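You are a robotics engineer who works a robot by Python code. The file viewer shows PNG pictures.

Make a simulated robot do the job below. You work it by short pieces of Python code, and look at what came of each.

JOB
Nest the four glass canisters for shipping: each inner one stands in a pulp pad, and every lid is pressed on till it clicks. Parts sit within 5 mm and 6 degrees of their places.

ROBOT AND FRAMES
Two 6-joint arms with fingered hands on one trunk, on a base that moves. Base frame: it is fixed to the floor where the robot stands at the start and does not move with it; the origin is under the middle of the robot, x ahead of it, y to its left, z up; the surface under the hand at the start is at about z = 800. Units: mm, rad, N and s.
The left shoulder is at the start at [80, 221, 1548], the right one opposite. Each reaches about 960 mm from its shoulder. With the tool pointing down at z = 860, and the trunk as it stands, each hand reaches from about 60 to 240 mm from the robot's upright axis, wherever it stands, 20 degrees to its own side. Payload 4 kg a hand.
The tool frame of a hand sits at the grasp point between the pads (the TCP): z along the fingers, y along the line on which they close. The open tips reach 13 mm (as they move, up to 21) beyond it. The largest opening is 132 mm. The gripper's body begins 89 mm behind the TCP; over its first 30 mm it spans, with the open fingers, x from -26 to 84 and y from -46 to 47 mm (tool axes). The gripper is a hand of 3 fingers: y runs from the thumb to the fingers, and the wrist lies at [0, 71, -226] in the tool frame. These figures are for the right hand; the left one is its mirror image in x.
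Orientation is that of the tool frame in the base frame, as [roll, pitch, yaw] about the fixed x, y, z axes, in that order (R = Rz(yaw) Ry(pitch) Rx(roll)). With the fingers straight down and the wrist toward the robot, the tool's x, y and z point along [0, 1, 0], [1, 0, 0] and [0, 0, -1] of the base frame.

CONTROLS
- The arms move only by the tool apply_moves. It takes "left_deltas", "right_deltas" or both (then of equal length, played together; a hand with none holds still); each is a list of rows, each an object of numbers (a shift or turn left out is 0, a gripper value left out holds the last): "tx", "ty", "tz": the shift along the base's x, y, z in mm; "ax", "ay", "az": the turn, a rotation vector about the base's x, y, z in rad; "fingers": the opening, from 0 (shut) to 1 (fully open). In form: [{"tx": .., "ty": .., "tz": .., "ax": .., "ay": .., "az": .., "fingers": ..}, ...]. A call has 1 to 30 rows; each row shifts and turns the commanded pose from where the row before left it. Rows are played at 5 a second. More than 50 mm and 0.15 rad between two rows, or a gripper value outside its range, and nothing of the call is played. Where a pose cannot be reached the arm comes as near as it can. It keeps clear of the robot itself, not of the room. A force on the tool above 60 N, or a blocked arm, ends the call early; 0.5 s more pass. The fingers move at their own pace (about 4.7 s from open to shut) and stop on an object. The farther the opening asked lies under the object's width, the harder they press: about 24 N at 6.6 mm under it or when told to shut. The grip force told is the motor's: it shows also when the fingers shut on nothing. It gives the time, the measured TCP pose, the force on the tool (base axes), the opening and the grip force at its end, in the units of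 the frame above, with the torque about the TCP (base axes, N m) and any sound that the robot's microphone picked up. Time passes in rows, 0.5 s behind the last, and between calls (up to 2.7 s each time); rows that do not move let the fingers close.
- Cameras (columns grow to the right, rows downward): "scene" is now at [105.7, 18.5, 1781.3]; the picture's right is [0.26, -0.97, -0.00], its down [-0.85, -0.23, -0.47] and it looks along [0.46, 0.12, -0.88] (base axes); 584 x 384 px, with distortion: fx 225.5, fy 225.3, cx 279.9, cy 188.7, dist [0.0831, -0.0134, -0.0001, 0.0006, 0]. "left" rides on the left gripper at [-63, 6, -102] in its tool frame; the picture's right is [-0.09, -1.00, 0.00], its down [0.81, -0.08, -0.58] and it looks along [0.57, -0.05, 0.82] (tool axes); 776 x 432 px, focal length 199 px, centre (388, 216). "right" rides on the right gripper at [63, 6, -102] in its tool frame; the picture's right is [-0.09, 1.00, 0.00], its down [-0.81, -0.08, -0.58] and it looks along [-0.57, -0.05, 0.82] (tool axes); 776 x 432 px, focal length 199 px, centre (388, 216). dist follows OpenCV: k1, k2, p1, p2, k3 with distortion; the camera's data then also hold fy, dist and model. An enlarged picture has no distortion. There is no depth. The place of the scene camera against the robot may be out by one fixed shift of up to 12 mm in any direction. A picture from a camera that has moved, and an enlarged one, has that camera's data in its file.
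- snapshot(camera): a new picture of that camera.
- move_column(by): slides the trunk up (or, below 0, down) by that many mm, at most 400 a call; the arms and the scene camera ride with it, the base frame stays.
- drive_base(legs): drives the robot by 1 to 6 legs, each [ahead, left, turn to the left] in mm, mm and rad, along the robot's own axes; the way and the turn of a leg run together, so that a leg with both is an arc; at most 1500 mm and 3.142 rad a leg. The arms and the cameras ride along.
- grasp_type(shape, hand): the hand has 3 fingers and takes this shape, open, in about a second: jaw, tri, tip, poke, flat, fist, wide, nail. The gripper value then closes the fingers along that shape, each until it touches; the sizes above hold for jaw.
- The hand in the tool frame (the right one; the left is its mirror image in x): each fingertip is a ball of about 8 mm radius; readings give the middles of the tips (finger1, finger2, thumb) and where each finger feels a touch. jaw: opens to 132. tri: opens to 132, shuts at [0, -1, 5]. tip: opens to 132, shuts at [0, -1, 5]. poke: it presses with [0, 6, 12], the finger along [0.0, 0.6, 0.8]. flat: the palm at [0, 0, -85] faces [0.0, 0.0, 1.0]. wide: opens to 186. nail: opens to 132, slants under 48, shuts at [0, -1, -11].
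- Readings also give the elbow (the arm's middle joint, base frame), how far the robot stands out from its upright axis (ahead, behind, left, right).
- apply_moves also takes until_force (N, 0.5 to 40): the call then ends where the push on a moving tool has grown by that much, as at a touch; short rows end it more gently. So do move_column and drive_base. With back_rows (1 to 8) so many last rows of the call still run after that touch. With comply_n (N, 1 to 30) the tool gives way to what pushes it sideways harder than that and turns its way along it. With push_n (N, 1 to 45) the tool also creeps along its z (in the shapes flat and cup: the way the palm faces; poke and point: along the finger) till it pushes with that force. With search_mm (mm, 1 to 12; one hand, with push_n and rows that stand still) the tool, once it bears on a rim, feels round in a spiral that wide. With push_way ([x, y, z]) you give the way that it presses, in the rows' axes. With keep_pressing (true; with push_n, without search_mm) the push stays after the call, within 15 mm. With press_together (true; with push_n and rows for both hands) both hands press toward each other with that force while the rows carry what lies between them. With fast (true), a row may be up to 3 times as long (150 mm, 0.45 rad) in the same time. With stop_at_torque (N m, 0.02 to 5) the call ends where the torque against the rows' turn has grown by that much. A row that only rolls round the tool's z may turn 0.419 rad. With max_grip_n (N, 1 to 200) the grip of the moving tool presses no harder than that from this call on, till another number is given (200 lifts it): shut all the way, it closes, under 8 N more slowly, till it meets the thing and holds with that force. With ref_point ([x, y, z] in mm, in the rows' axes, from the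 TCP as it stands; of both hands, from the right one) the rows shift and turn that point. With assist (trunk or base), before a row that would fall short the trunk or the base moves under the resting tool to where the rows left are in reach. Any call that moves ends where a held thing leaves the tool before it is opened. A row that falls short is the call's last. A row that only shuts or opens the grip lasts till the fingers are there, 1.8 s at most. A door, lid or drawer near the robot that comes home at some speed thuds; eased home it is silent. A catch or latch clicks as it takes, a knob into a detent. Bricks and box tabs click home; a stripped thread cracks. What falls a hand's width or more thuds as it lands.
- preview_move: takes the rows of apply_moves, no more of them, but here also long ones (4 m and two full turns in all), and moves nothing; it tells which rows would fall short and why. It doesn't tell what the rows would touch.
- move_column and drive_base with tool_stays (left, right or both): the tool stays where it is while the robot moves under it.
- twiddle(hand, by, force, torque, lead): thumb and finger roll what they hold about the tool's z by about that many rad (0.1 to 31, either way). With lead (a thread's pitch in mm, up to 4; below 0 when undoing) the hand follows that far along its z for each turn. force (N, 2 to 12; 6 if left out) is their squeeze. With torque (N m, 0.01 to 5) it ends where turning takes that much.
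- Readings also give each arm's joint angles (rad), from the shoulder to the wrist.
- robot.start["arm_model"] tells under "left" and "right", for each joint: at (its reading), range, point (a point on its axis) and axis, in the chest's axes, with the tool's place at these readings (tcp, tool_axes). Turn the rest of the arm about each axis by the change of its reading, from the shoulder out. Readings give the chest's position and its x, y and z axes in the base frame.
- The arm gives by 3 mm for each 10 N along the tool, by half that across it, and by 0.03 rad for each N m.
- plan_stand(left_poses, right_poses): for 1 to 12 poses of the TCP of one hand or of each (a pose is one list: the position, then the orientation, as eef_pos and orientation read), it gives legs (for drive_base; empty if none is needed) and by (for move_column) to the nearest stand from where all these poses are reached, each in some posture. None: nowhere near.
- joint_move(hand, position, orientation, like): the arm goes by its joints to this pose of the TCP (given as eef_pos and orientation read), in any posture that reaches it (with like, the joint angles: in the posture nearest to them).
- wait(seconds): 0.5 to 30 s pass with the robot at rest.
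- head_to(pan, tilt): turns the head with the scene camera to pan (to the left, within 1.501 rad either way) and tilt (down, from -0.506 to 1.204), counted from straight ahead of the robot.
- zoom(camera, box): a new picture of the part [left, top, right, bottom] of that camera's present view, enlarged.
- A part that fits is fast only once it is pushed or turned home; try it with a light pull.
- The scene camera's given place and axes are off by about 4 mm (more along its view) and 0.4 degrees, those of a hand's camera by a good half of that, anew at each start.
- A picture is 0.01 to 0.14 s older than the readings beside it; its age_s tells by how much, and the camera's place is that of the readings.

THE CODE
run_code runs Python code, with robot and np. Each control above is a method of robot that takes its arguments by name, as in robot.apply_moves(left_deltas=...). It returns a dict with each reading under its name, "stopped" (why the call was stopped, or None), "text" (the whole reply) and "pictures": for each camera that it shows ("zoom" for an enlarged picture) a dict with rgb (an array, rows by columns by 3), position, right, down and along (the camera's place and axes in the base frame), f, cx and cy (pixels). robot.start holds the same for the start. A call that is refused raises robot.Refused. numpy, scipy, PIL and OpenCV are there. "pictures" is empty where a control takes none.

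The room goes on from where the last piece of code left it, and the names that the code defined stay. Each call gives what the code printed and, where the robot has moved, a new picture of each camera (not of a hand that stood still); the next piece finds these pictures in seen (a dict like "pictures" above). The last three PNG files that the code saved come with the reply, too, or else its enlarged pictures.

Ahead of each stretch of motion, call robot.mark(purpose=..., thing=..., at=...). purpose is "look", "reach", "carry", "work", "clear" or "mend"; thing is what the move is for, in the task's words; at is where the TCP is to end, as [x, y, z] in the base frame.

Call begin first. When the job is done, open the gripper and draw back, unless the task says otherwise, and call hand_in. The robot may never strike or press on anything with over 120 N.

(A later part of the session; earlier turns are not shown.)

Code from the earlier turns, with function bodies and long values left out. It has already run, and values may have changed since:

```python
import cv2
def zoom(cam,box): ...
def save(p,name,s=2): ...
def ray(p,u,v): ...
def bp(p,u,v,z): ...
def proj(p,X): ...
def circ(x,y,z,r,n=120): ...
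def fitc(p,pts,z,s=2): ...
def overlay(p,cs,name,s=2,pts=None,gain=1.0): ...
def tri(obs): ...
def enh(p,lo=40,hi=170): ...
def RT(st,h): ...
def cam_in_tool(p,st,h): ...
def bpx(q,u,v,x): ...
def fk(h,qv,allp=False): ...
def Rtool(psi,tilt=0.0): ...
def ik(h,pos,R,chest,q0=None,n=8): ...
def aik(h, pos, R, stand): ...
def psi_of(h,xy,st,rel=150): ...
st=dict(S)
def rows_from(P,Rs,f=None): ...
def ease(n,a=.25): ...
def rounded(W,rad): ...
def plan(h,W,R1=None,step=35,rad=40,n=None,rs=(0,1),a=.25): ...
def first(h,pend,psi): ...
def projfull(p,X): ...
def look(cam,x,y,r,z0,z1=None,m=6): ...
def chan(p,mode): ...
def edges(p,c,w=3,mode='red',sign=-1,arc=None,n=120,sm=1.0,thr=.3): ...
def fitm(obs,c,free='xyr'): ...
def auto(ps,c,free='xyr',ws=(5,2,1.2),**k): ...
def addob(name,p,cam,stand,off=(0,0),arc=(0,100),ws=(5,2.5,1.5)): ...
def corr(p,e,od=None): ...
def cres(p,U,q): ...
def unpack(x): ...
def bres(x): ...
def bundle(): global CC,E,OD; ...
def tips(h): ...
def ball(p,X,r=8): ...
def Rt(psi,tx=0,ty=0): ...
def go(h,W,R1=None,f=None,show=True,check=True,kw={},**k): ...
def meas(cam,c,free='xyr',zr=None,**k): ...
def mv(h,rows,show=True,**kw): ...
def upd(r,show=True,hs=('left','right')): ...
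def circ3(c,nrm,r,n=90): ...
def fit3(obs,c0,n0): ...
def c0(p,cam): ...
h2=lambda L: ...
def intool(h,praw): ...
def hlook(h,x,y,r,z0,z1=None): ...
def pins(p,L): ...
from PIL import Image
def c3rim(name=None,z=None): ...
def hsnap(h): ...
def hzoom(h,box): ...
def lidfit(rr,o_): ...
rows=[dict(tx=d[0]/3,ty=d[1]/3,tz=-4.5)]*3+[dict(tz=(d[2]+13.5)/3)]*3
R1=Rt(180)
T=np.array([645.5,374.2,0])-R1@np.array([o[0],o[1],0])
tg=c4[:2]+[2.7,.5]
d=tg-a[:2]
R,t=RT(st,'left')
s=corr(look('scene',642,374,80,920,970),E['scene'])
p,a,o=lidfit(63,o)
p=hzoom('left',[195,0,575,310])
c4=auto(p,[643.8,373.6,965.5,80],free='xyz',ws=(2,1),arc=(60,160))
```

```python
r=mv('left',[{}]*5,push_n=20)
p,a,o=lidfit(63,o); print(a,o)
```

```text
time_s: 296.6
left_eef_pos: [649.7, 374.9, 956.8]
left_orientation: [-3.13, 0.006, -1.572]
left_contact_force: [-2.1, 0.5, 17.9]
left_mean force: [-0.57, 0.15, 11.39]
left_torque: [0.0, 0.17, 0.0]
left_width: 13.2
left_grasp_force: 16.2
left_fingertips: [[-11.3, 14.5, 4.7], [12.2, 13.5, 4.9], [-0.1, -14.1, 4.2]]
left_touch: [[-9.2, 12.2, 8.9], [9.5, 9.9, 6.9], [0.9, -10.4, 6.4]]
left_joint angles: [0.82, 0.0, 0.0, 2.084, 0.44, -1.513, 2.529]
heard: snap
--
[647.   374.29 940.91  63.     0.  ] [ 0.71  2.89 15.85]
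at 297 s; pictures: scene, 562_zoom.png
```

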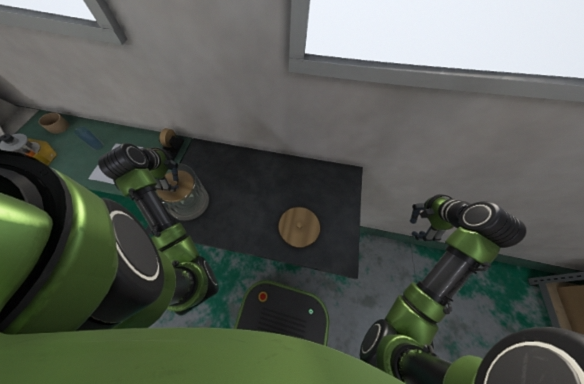

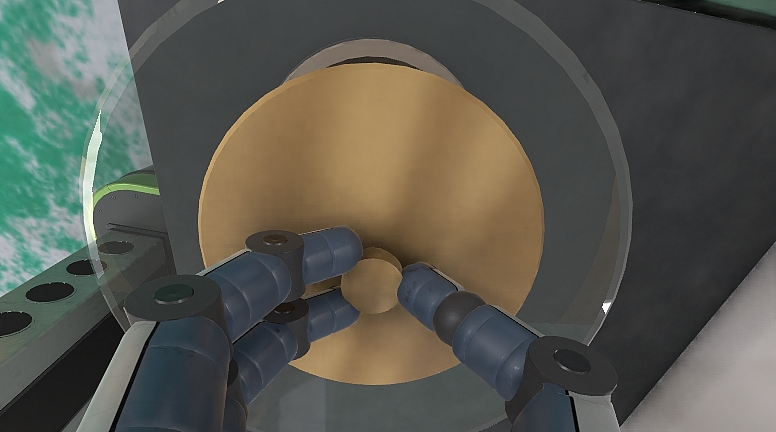

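```python
r=upd(robot.wait(seconds=0.5),hs=['left'])
f0=r['left_mean force'][2] if 'left_mean force' in r else r['left_contact_force'][2]
if f0<2.5:
    r=mv('left',[dict(tz=.3)]*5+[{},{}],until_force=float(max(2.0,f0+2.8)))
    p,a,o=lidfit(63,o); print(a,o)
```

```text
time_s: 297.1
left_eef_pos: [649.7, 374.8, 956.8]
left_orientation: [-3.13, 0.006, -1.572]
left_contact_force: [-2.5, 0.8, 18.3]
left_mean force: [-1.41, 0.36, 18.51]
left_torque: [0.0, 0.12, 0.0]
left_width: 13.2
left_grasp_force: 16.0
left_fingertips: [[-11.3, 14.5, 4.7], [12.2, 13.5, 4.9], [-0.1, -14.1, 4.2]]
left_touch: [[-9.1, 12.0, 9.2], [9.2, 10.5, 7.2], [1.0, -10.2, 6.5]]
left_joint angles: [0.82, 0.0, 0.0, 2.084, 0.44, -1.513, 2.529]
--
at 297 s; pictures: scene
```

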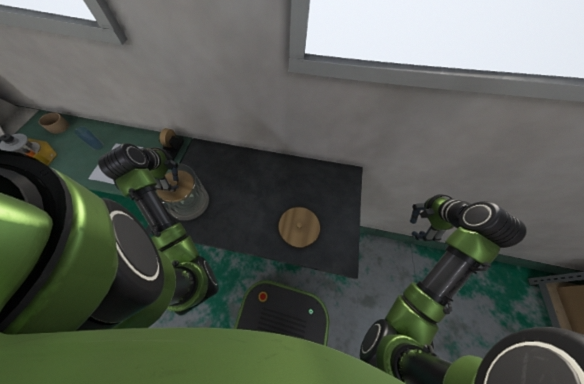

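```python
def fz(r): return r['left_mean force'][2] if 'left_mean force' in r else r['left_contact_force'][2]
r=mv('left',[dict(tz=.5)]*2,show=False); f1=fz(r); print(f1,st['left_eef_pos'])
if f1>8:
    dz=(f1+2.8)*.3
    r=mv('left',[dict(tz=dz*k) for k in (.3,.3,.2,.12,.08)]+[{},{},{}])
p,a,o=lidfit(63,o); print(a,o)
```

```text
16.9 [649.8, 374.9, 956.8]
time_s: 299.3
left_eef_pos: [649.6, 374.9, 957.0]
left_orientation: [-3.133, 0.001, -1.572]
left_contact_force: [1.7, -0.2, 4.8]
left_mean force: [0.88, 0.64, 5.54]
left_torque: [0.06, 0.01, -0.02]
left_width: 13.2
left_grasp_force: 15.8
left_fingertips: [[-11.3, 14.5, 4.7], [12.2, 13.5, 4.9], [-0.1, -14.1, 4.2]]
left_touch: [[-8.3, 11.3, 7.0], [8.3, 9.7, 4.7], [0.4, -8.9, 5.0]]
left_joint angles: [0.822, -0.002, 0.0, 2.089, 0.442, -1.52, 2.531]
--
[646.88 374.2  941.11  63.     0.01] [ 0.72  2.85 15.87]
at 299 s; pictures: scene, 569_zoom.png
```

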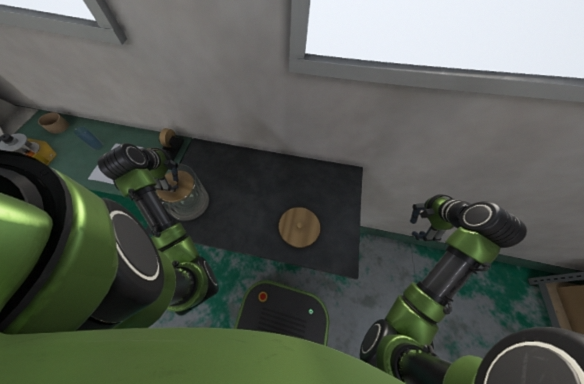

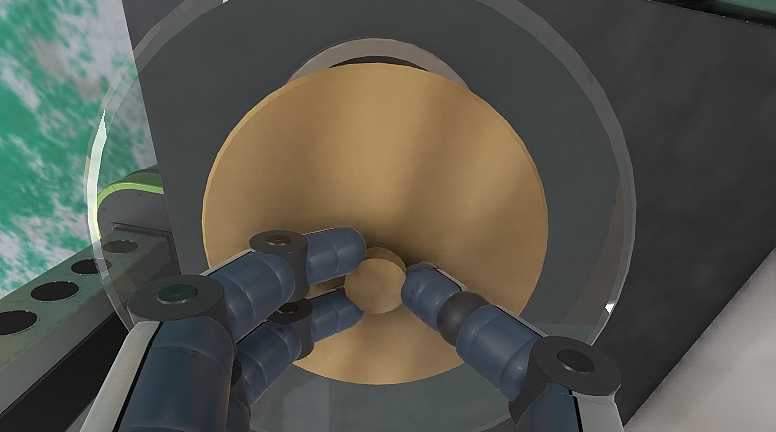

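```python
r=mv('left',[dict(tz=4.4*k) for k in (.35,.3,.2,.15)]+[{},{},{}])
p,a,o=lidfit(63,o); print(a,o)
s=corr(look('scene',603,-87,85,800,830),E['scene']); L4s=auto(s,[603,-87,812,80.2],free='xy',arc=(0,100),mode='warm'); print(L4s)
overlay(s,[L4s[:4]],'c.png',gain=1.4)
```

```text
time_s: 300.8
left_eef_pos: [648.6, 374.4, 956.6]
left_orientation: [-3.135, -0.003, -1.573]
left_contact_force: [0.7, 0.2, -5.7]
left_mean force: [1.53, 0.19, -4.71]
left_torque: [0.02, 0.04, -0.01]
left_width: 12.9
left_grasp_force: 15.9
left_fingertips: [[-11.3, 14.5, 4.7], [12.2, 13.5, 4.9], [-0.1, -14.1, 4.2]]
left_touch: [[-8.0, 10.8, 5.0], [7.8, 10.6, 5.1], [-0.4, -8.5, 3.6]]
left_joint angles: [0.824, -0.002, 0.0, 2.094, 0.443, -1.527, 2.532]
--
[646.05 373.59 940.13  63.     0.  ] [ 0.77  2.65 16.46]
[602.6  -87.1  812.    80.2    0.08]
at 301 s; pictures: scene, c.png
```

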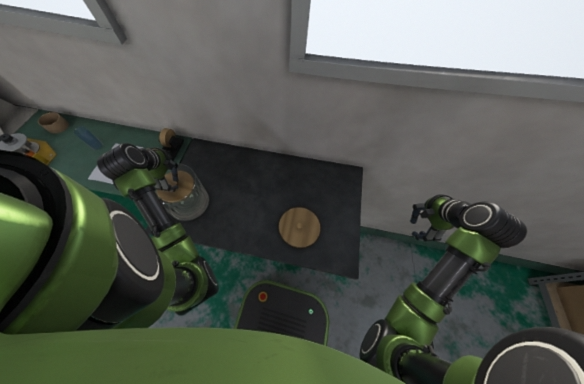

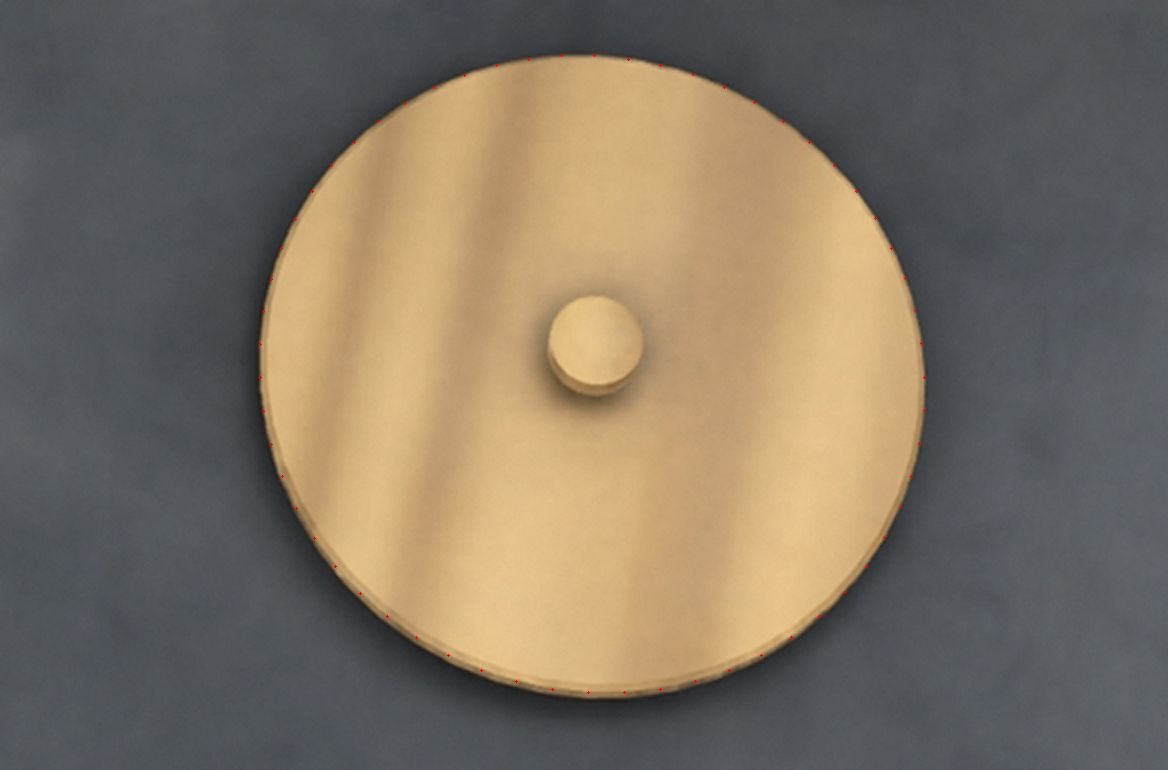

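```python
robot.mark(purpose='clear',thing='third lid',at=[648,374,1005])
r=mv('left',[dict(fingers=32/132),{}])
p,a,o=lidfit(63,o+[0,0,1.5]); print(a,o)
R1=Rt(110); T=np.array([603,-87,812.3])-R1@np.array([1,2.4,15.9])+[0,0,20]
R,t=RT(st,'left')
W=[[t[0],t[1],1030],[655,150,1020],[612,-60,950],T]
P,Rs=plan('left',W,R1,rad=45,n=26,rs=(.1,.85),a=.3); print(P.round(0))
tx=robot.preview_move(left_deltas=rows_from(P,Rs))['text']; print(tx)
if 'short' not in tx and 'heard' not in r['text'] and abs(a[2]-940.5)<1.8:
    robot.mark(purpose='reach',thing='large lid',at=[float(T[0]),float(T[1]),828])
    r=go('left',W,R1,rad=45,n=26,rs=(.1,.85),a=.3)
    p,a,o=lidfit(80.2,np.array([1,2.4,35.9])); print(a,o)
    overlay(p,[a[:4]],'a.png',gain=1.5)
    s=corr(look('scene',642,374,90,800,970),E['scene'])
    overlay(s,[[640.3,375.8,963.3,80]],'c.png',gain=1.6)
```

```text
time_s: 303.1
left_eef_pos: [648.7, 374.5, 956.9]
left_orientation: [-3.135, -0.002, -1.573]
left_contact_force: [-0.2, 0.5, 0.1]
left_mean force: [0.21, -0.34, -0.64]
left_torque: [0.01, 0.04, -0.01]
left_width: 31.2
left_grasp_force: 0.0
left_fingertips: [[-12.5, 23.9, 5.2], [12.0, 23.6, 4.4], [0.2, -24.9, 3.8]]
left_joint angles: [0.824, 0.0, 0.0, 2.093, 0.443, -1.525, 2.532]
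--
[646.35 373.46 939.84  63.     0.1 ] [ 1.01  2.46 17.04]
[[ 649.  374.  957.]
 [ 649.  374.  959.]
 [ 649.  374.  965.]
 [ 649.  374.  976.]
 [ 649.  374.  991.]
 [ 649.  370. 1009.]
 [ 649.  353. 1025.]
 [ 650.  326. 1028.]
 [ 651.  294. 1026.]
 [ 652.  261. 1025.]
 [ 653.  228. 1023.]
 [ 654.  194. 1022.]
 [ 653.  161. 1019.]
 [ 650.  129. 1012.]
 [ 644.   98. 1003.]
 [ 638.   67.  992.]
 [ 632.   36.  982.]
 [ 625.    5.  972.]
 [ 619.  -26.  961.]
 [ 614.  -51.  944.]
 [ 610.  -67.  921.]
 [ 608.  -74.  899.]
 [ 607.  -80.  881.]
 [ 606.  -84.  867.]
 [ 605.  -87.  856.]
 [ 605.  -88.  850.]
 [ 605.  -89.  848.]]
every row is in reach
left fingertips at the last pose, as now bent (base frame): [[608.0, -63.0, 845.0], [585.0, -71.0, 845.0], [613.0, -113.0, 845.0]]
time_s: 308.6
left_eef_pos: [603.8, -89.3, 850.9]
left_orientation: [3.14, -0.003, -2.794]
left_contact_force: [0.1, 0.1, 0.7]
left_torque: [0.0, -0.03, -0.02]
left_width: 31.2
left_grasp_force: 0.0
left_fingertips: [[-12.5, 23.9, 5.2], [12.0, 23.6, 4.4], [0.2, -24.9, 3.8]]
left_joint angles: [-0.442, -0.168, 0.0, 1.944, 0.44, -1.232, 2.436]
--
[604.95 -86.91 811.8   80.2    0.09] [-2.01  1.8  39.1 ]
at 309 s; pictures: scene, left, a.png, c.png
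```

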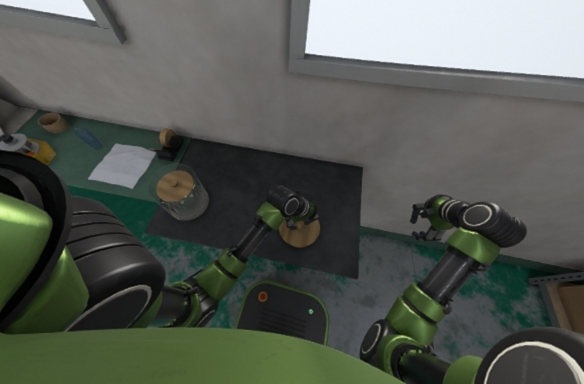

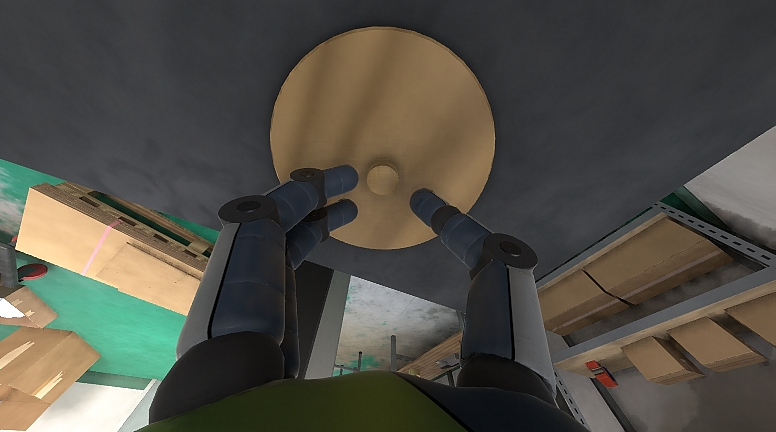

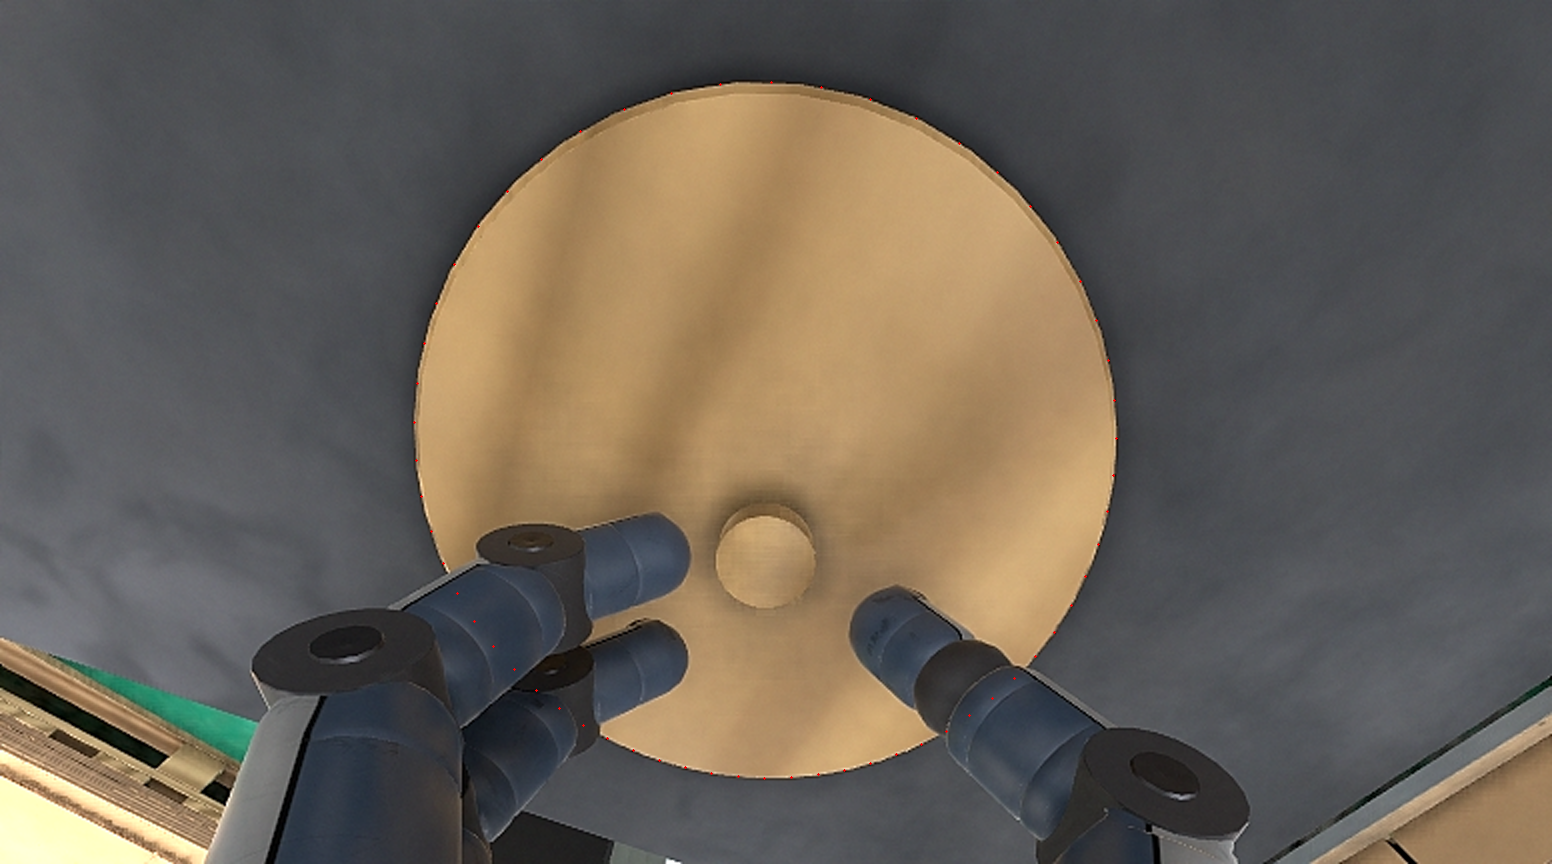

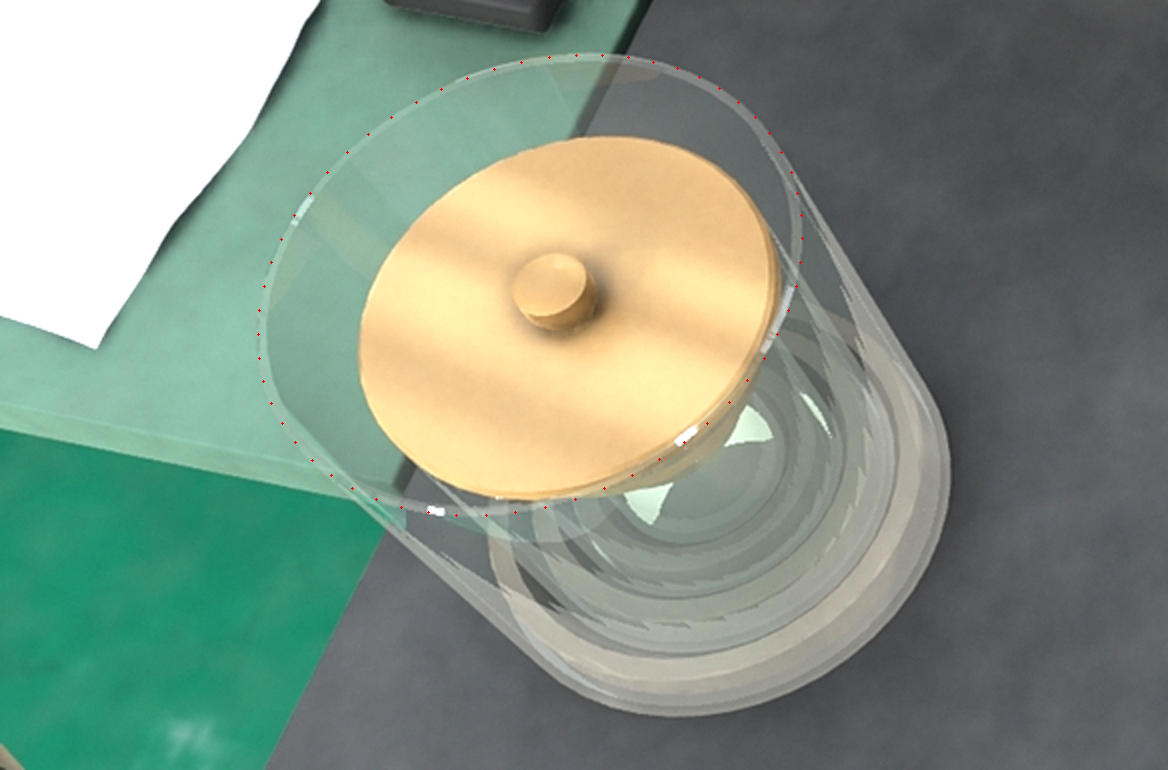

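```python
R,t=RT(st,'left'); d=R@(o-np.array([1,2.4,15.9])); print(d)
rows=[dict(tx=d[0]/3,ty=d[1]/3,tz=-5.5)]*3+[dict(tz=(d[2]+16.5)/3)]*3
r=mv('left',rows,until_force=2.5)
p,a,o=lidfit(80.2,np.array([1,2.4,15.9])); print(a,o)
assert abs(o[0]-1)<1.3 and abs(o[2]-15.9)<1.4
r=mv('left',[dict(fingers=0),{},{},{}],max_grip_n=18)
p,a,o=lidfit(80.2,o); print(a,o)
assert abs(o[0]-.8)<1.3 and abs(o[2]-15.9)<1.4 and st['left_grasp_force']>12
R,t=RT(st,'left')
R1=Rt(180); T=np.array([643.5,373.4,0])-R1@np.array([o[0],o[1],0]); T[2]=1008
robot.mark(purpose='carry',thing='large lid',at=[float(T[0]),float(T[1]),988])
r=go('left',[[t[0]+4,t[1]+10,930],[655,140,1020],[T[0],T[1]-25,1022],T],R1,rad=60,n=26,rs=(.15,.95),a=.3)
p,a,o=lidfit(80.2,o); print(a,o)
p=hzoom('left',[225,10,545,295])
overlay(p,[a[:4],[643.6,373.6,965.3,80]],'a.png',gain=2)
s=corr(look('scene',642,374,90,900,1010),E['scene'])
overlay(s,[[640.3,375.8,963.3,80],[a[0]-3,a[1]+2.3,a[2]-2,80.2]],'c.png',gain=1.6)
```

```text
[  2.96   0.47 -23.21]
time_s: 310.2
left_eef_pos: [608.2, -88.9, 827.8]
left_orientation: [-3.141, -0.002, -2.794]
left_contact_force: [0.1, -0.1, 2.2]
left_torque: [-0.04, -0.03, 0.03]
left_width: 31.6
left_grasp_force: 0.1
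left_fingertips: [[-12.5, 23.9, 5.2], [12.0, 23.6, 4.4], [0.2, -24.9, 3.8]]
left_touch: [[-12.2, 22.9, 14.6], -, [-1.0, -27.1, 13.9]]
left_joint angles: [-0.433, -0.164, 0.0, 1.874, 0.456, -1.176, 2.398]
--
[604.89 -86.93 811.09  80.2    0.09] [ 2.4   2.99 16.71]
Traceback (most recent call last):
  File "code110", line 5, in <module>
    assert abs(o[0]-1)<1.3 and abs(o[2]-15.9)<1.4
           ^^^^^^^^^^^^^^^^^^^^^^^^^^^^^^^^^^^^^^
AssertionError
at 310 s; pictures: scene, left, 590_zoom.png
```

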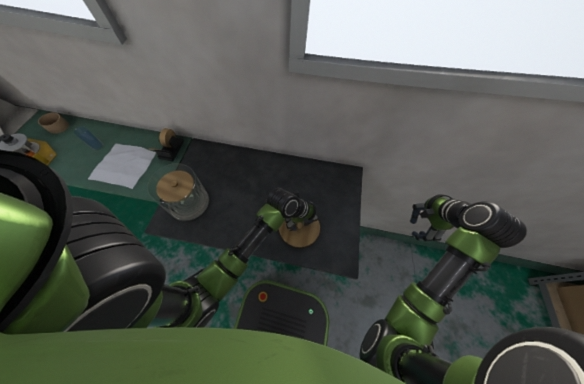

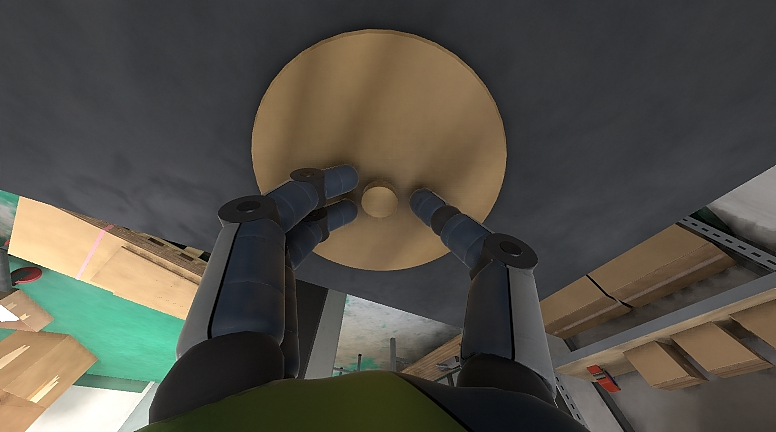

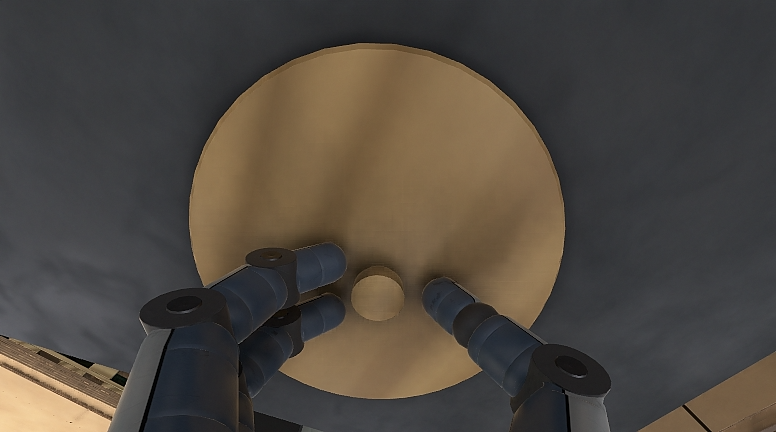

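```python
R,t=RT(st,'left'); d=R@np.array([1.3,.3,-1.0])
r=mv('left',[dict(tx=d[0],ty=d[1],tz=d[2]),dict(fingers=0),{},{},{}],max_grip_n=18)
p,a,o=lidfit(80.2,o); print(a,o)
assert abs(o[0]-.9)<1.3 and abs(o[2]-15.9)<1.8 and st['left_grasp_force']>12
R,t=RT(st,'left')
R1=Rt(180); T=np.array([643.5,373.4,0])-R1@np.array([o[0],o[1],0]); T[2]=1008
robot.mark(purpose='carry',thing='large lid',at=[float(T[0]),float(T[1]),988])
r=go('left',[[t[0]+4,t[1]+10,930],[655,140,1020],[T[0],T[1]-25,1022],T],R1,rad=60,n=26,rs=(.15,.95),a=.3)
p,a,o=lidfit(80.2,o); print(a,o)
p=hzoom('left',[225,10,545,295])
overlay(p,[a[:4],[643.6,373.6,965.3,80]],'a.png',gain=2)
s=corr(look('scene',642,374,90,900,1010),E['scene'])
overlay(s,[[640.3,375.8,963.3,80],[a[0]-3,a[1]+2.3,a[2]-2,80.2]],'c.png',gain=1.6)
```

```text
time_s: 312.3
left_eef_pos: [606.7, -88.8, 827.9]
left_orientation: [3.14, -0.002, -2.794]
left_contact_force: [0.0, -0.9, 2.1]
left_mean force: [-0.3, -0.62, 2.34]
left_torque: [0.03, 0.01, 0.0]
left_width: 14.2
left_grasp_force: 18.3
left_fingertips: [[-11.9, 15.5, 5.2], [11.6, 14.2, 5.5], [0.3, -13.9, 3.3]]
left_touch: [[-8.5, 10.8, 6.2], [7.5, 9.4, 5.3], [-1.0, -7.0, 4.3]]
left_joint angles: [-0.438, -0.166, 0.0, 1.876, 0.452, -1.173, 2.402]
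--
[604.93 -85.89 811.96  80.2    0.09] [ 0.64  3.32 15.95]
time_s: 318.0
left_eef_pos: [646.2, 374.6, 1007.1]
left_orientation: [3.138, 0.003, -1.577]
left_contact_force: [-0.5, 0.2, -1.4]
left_torque: [0.0, 0.0, -0.02]
left_width: 14.2
left_grasp_force: 17.7
left_fingertips: [[-11.9, 15.5, 5.2], [11.6, 14.2, 5.5], [0.3, -13.9, 3.3]]
left_touch: [[-8.1, 11.0, 5.0], [6.6, 10.1, 5.1], [-1.2, -7.7, 4.2]]
left_joint angles: [0.82, 0.066, 0.0, 2.182, 0.438, -1.676, 2.595]
--
[643.13 374.32 990.82  80.2    0.1 ] [ 0.35  3.01 16.29]
at 318 s; pictures: scene, left, a.png, c.png
```

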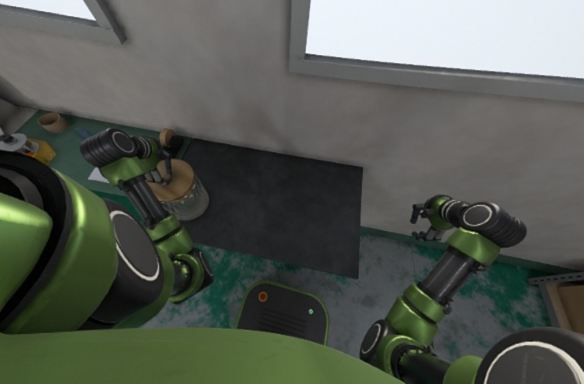

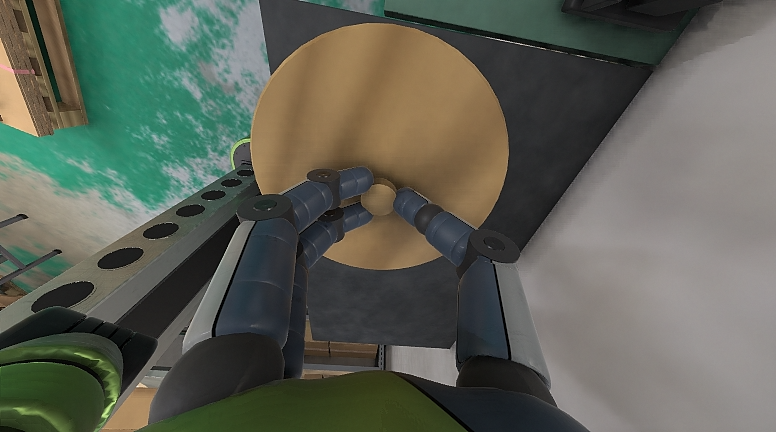

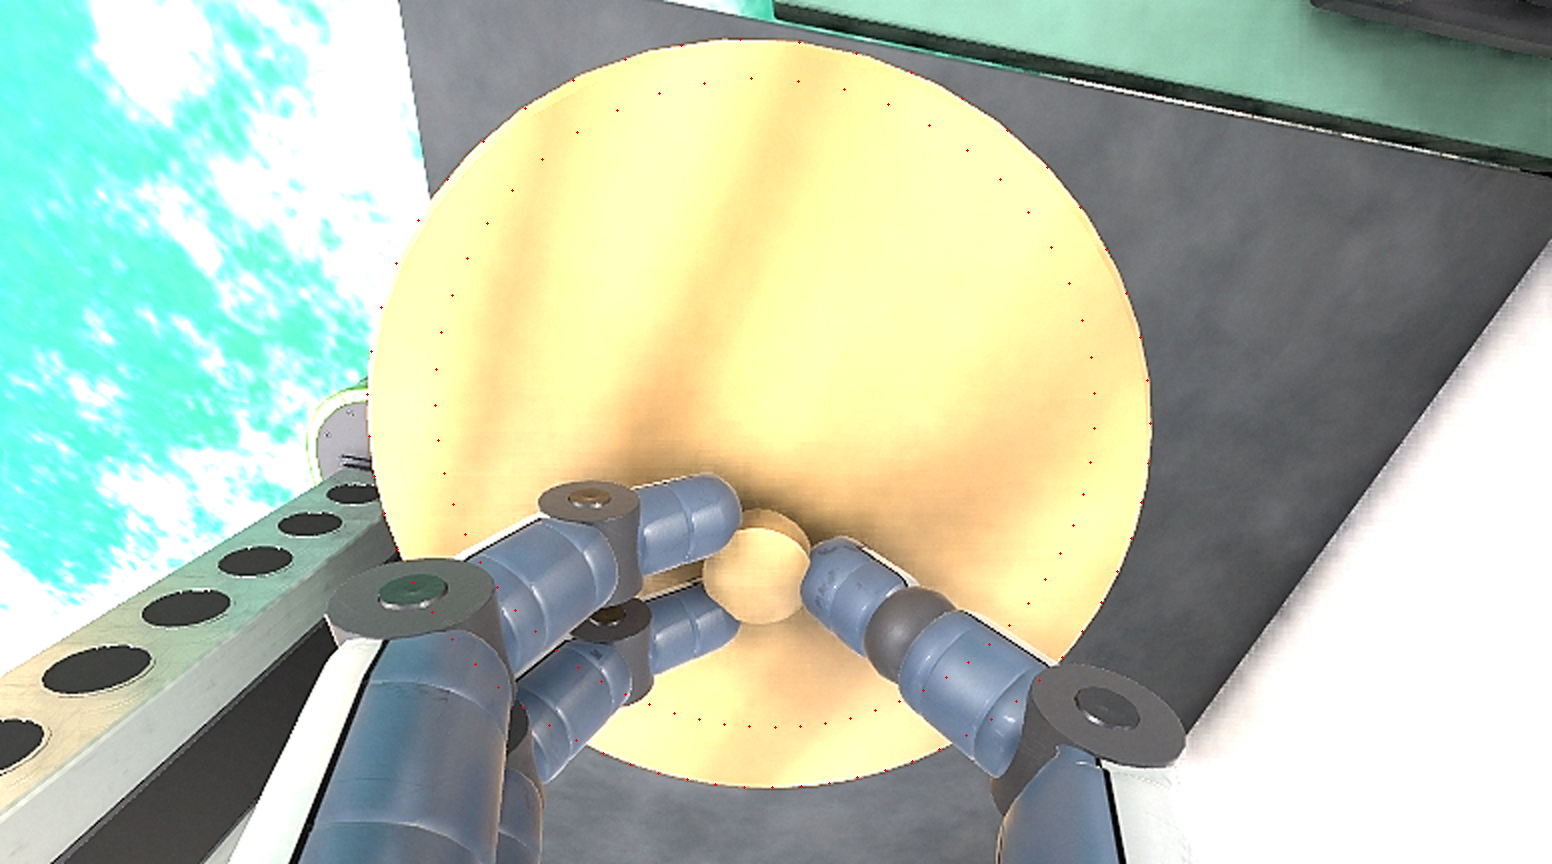

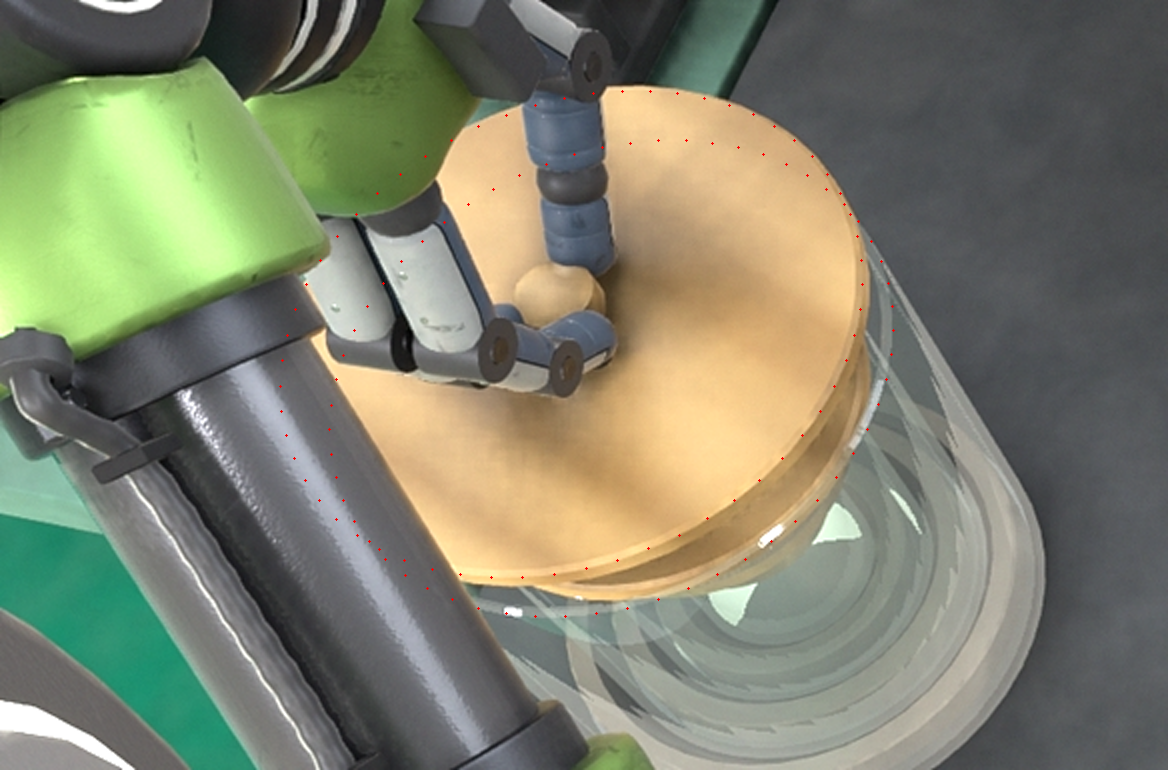

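```python
robot.mark(purpose='work',thing='large lid',at=[646.4,373.7,987])
r=mv('left',[dict(tx=0.05,ty=-.33,tz=-3.2)]*3+[dict(tz=-1.5)]*9,until_force=5)
p,a,o=lidfit(80.2,o); print(a,o)
s=corr(look('scene',642,374,85,920,990),E['scene'])
overlay(s,[[640.3,375.8,963.3,80]],'c.png',gain=1.6)
```

```text
time_s: 321.0
left_eef_pos: [647.7, 374.4, 987.5]
left_orientation: [3.138, 0.003, -1.577]
left_contact_force: [-0.1, -0.2, 0.7]
left_torque: [0.02, 0.03, 0.0]
left_width: 14.3
left_grasp_force: 18.5
left_fingertips: [[-11.9, 15.5, 5.2], [11.6, 14.2, 5.5], [0.3, -13.9, 3.3]]
left_touch: [[-7.4, 10.7, 4.5], [7.6, 9.7, 4.5], [-0.7, -8.4, 3.8]]
left_joint angles: [0.817, 0.04, 0.0, 2.15, 0.435, -1.623, 2.573]
stopped in row 12 (left hand): the force on the tool changed by as much as was asked; the commanded pose now lies on the row's line, as far along as the tool got
--
[644.19 373.84 971.58  80.2    0.1 ] [ 0.63  3.45 15.93]
at 321 s; pictures: scene, left, c.png
```

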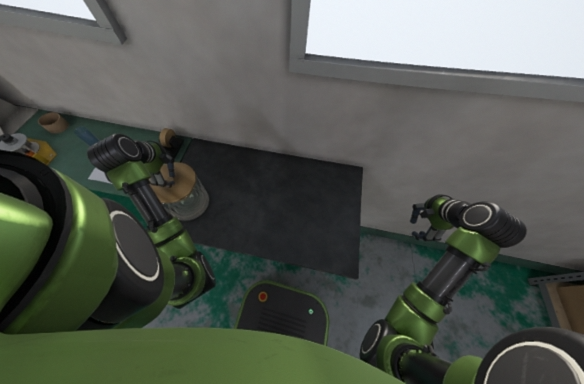

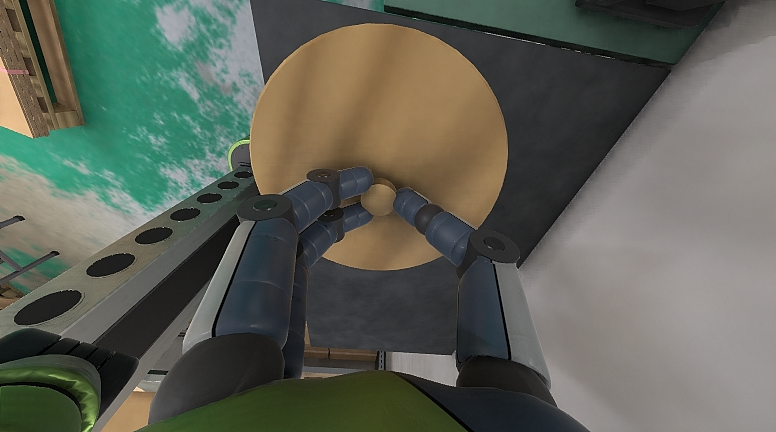

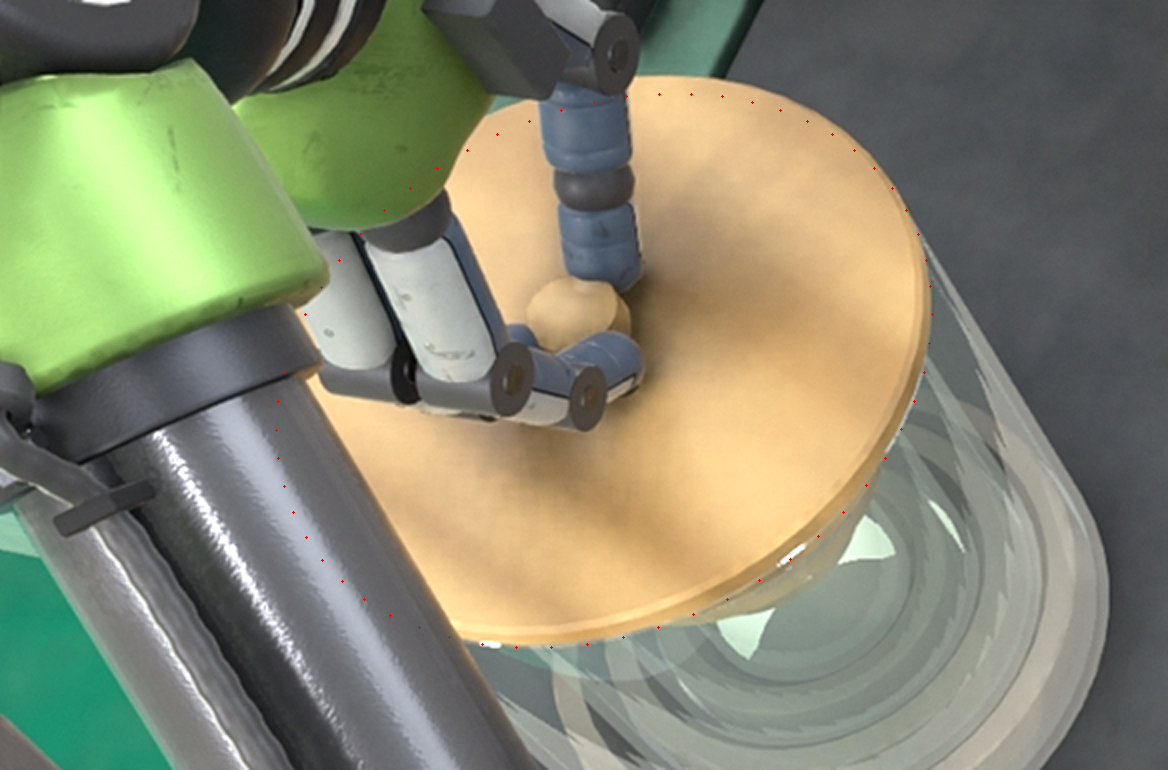

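```python
r=mv('left',[{}]*5,push_n=20)
p,a,o=lidfit(80.2,o); print(a,o)
if 'snap' in r['text']:
    dz=(r['left_contact_force'][2]+.3+3.0)/2.05; print(dz)
    r=mv('left',[dict(tz=dz*k) for k in (.25,.25,.2,.14,.1,.06)]+[{},{},{}])
    p,a,o=lidfit(80.2,o); print(a,o)
```

```text
time_s: 322.5
left_eef_pos: [647.3, 374.5, 986.7]
left_orientation: [-3.141, 0.009, -1.577]
left_contact_force: [-1.6, 1.2, 19.3]
left_mean force: [-1.19, 0.71, 12.8]
left_torque: [-0.04, 0.12, -0.01]
left_width: 15.0
left_grasp_force: 18.7
left_fingertips: [[-11.9, 15.5, 5.2], [11.6, 14.5, 4.4], [0.0, -13.6, 3.4]]
left_touch: [[-8.7, 12.1, 7.6], [10.3, 11.3, 8.0], [0.7, -9.0, 6.1]]
left_joint angles: [0.817, 0.037, 0.0, 2.143, 0.433, -1.609, 2.566]
heard: snap
--
[643.8  374.09 971.09  80.2    0.1 ] [ 0.57  3.51 15.6 ]
11.02439024390244
time_s: 324.4
left_eef_pos: [645.9, 374.2, 987.7]
left_orientation: [3.141, 0.004, -1.569]
left_contact_force: [-0.6, -0.2, -6.2]
left_mean force: [-0.88, 0.02, -5.61]
left_torque: [0.01, 0.04, -0.03]
left_width: 14.8
left_grasp_force: 18.0
left_fingertips: [[-11.9, 15.5, 5.2], [12.4, 14.7, 5.0], [0.0, -13.6, 3.4]]
left_touch: [[-7.2, 11.0, 4.6], [7.0, 10.8, 4.6], [-0.8, -7.0, 3.2]]
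left_joint angles: [0.819, 0.035, 0.0, 2.154, 0.431, -1.614, 2.576]
--
[642.07 373.69 971.5   80.2    0.1 ] [ 0.57  3.82 16.2 ]
at 324 s; pictures: scene, 611_zoom.png, 614_zoom.png
```

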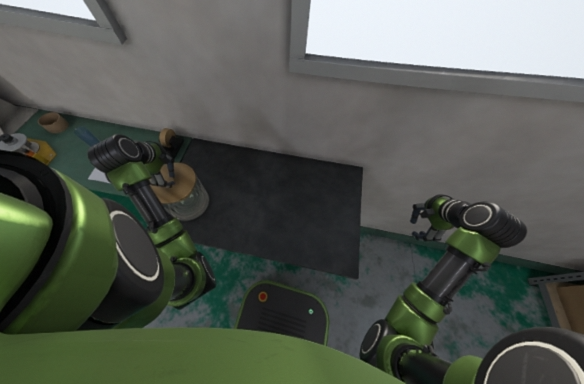

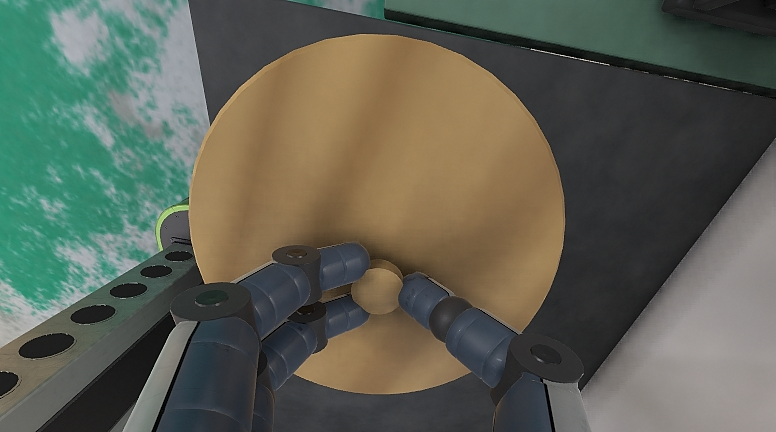

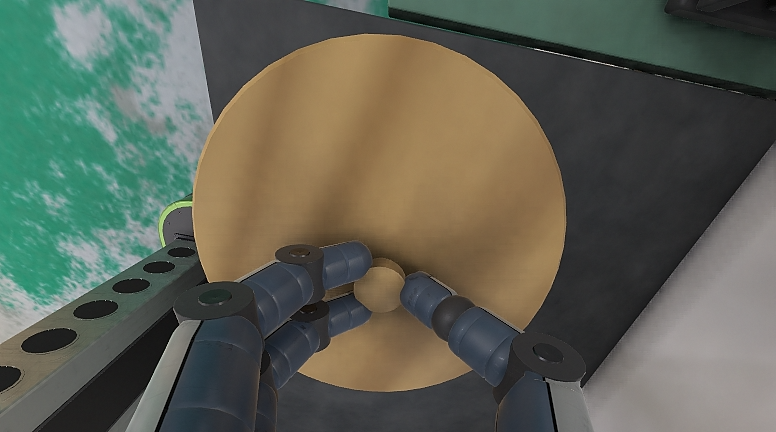

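```python
T=np.array([600,560,1075.])
R,t=RT(st,'left'); R1=Rt(190)
robot.mark(purpose='clear',thing='large lid',at=T.tolist())
r=mv('left',[dict(fingers=32/132),{}])
R,t=RT(st,'left')
P,Rs=plan('left',[[t[0],t[1],1065],T],R1,rad=45,n=16,rs=(.2,1),a=.3)
rows=rows_from(P,Rs,[32/132]*3+[1.0]*13); rr=[dict(fingers=1.0)]*len(rows)
tx=robot.preview_move(left_deltas=rows,right_deltas=rr)['text']; print(tx)
assert 'short' not in tx
r=upd(robot.apply_moves(left_deltas=rows,right_deltas=rr))
p=hlook('left',643,374,90,800,990); Image.fromarray(np.clip(cv2.resize(p['rgb'],None,fx=2,fy=2,interpolation=cv2.INTER_CUBIC)*1.6,0,255).astype(np.uint8)).save('a.png')
s=corr(look('scene',642,374,90,800,990),E['scene']); Image.fromarray(np.clip(cv2.resize(s['rgb'],None,fx=2,fy=2,interpolation=cv2.INTER_CUBIC)*1.5,0,255).astype(np.uint8)).save('c.png')
```

```text
time_s: 326.2
left_eef_pos: [646.0, 374.4, 988.1]
left_orientation: [-3.14, 0.006, -1.569]
left_contact_force: [-0.6, 0.0, 0.2]
left_mean force: [-0.26, -0.4, -0.54]
left_torque: [-0.02, 0.04, 0.03]
left_width: 34.0
left_grasp_force: 0.1
left_fingertips: [[-12.9, 24.2, 5.0], [12.0, 24.2, 5.2], [-0.1, -25.4, 2.8]]
left_joint angles: [0.819, 0.035, 0.0, 2.152, 0.433, -1.611, 2.576]
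--
every row is in reach
left fingertips at the last pose, as now bent (base frame): [[575.0, 567.0, 1071.0], [579.0, 543.0, 1071.0], [626.0, 563.0, 1073.0]]
right fingertips at the last pose, as now bent (base frame): [[594.0, -457.0, 959.0], [588.0, -433.0, 959.0], [630.0, -435.0, 960.0]]
time_s: 330.7
left_eef_pos: [599.9, 558.6, 1076.9]
left_orientation: [3.135, -0.007, -1.402]
left_contact_force: [0.1, 0.3, -0.1]
left_torque: [-0.01, -0.02, 0.0]
left_width: 132.0
left_grasp_force: 0.0
left_fingertips: [[-11.9, 73.6, 6.4], [11.9, 73.7, 6.0], [-0.2, -75.4, 4.4]]
left_joint angles: [1.176, 0.426, 0.0, 1.913, 0.55, -1.824, 2.522]
right_eef_pos: [608.9, -439.7, 963.4]
right_orientation: [3.138, 0.0, -1.31]
right_contact_force: [1.0, 0.1, -0.2]
right_torque: [-0.02, 0.0, -0.01]
right_width: 131.8
right_grasp_force: 0.0
right_fingertips: [[12.6, 73.6, 4.9], [-12.4, 74.1, 5.4], [0.6, -75.2, 3.3]]
right_joint angles: [0.421, -0.073, 0.0, 2.192, 0.471, -1.585, 2.494]
--
at 331 s; pictures: scene, right, left, a.png, c.png
```

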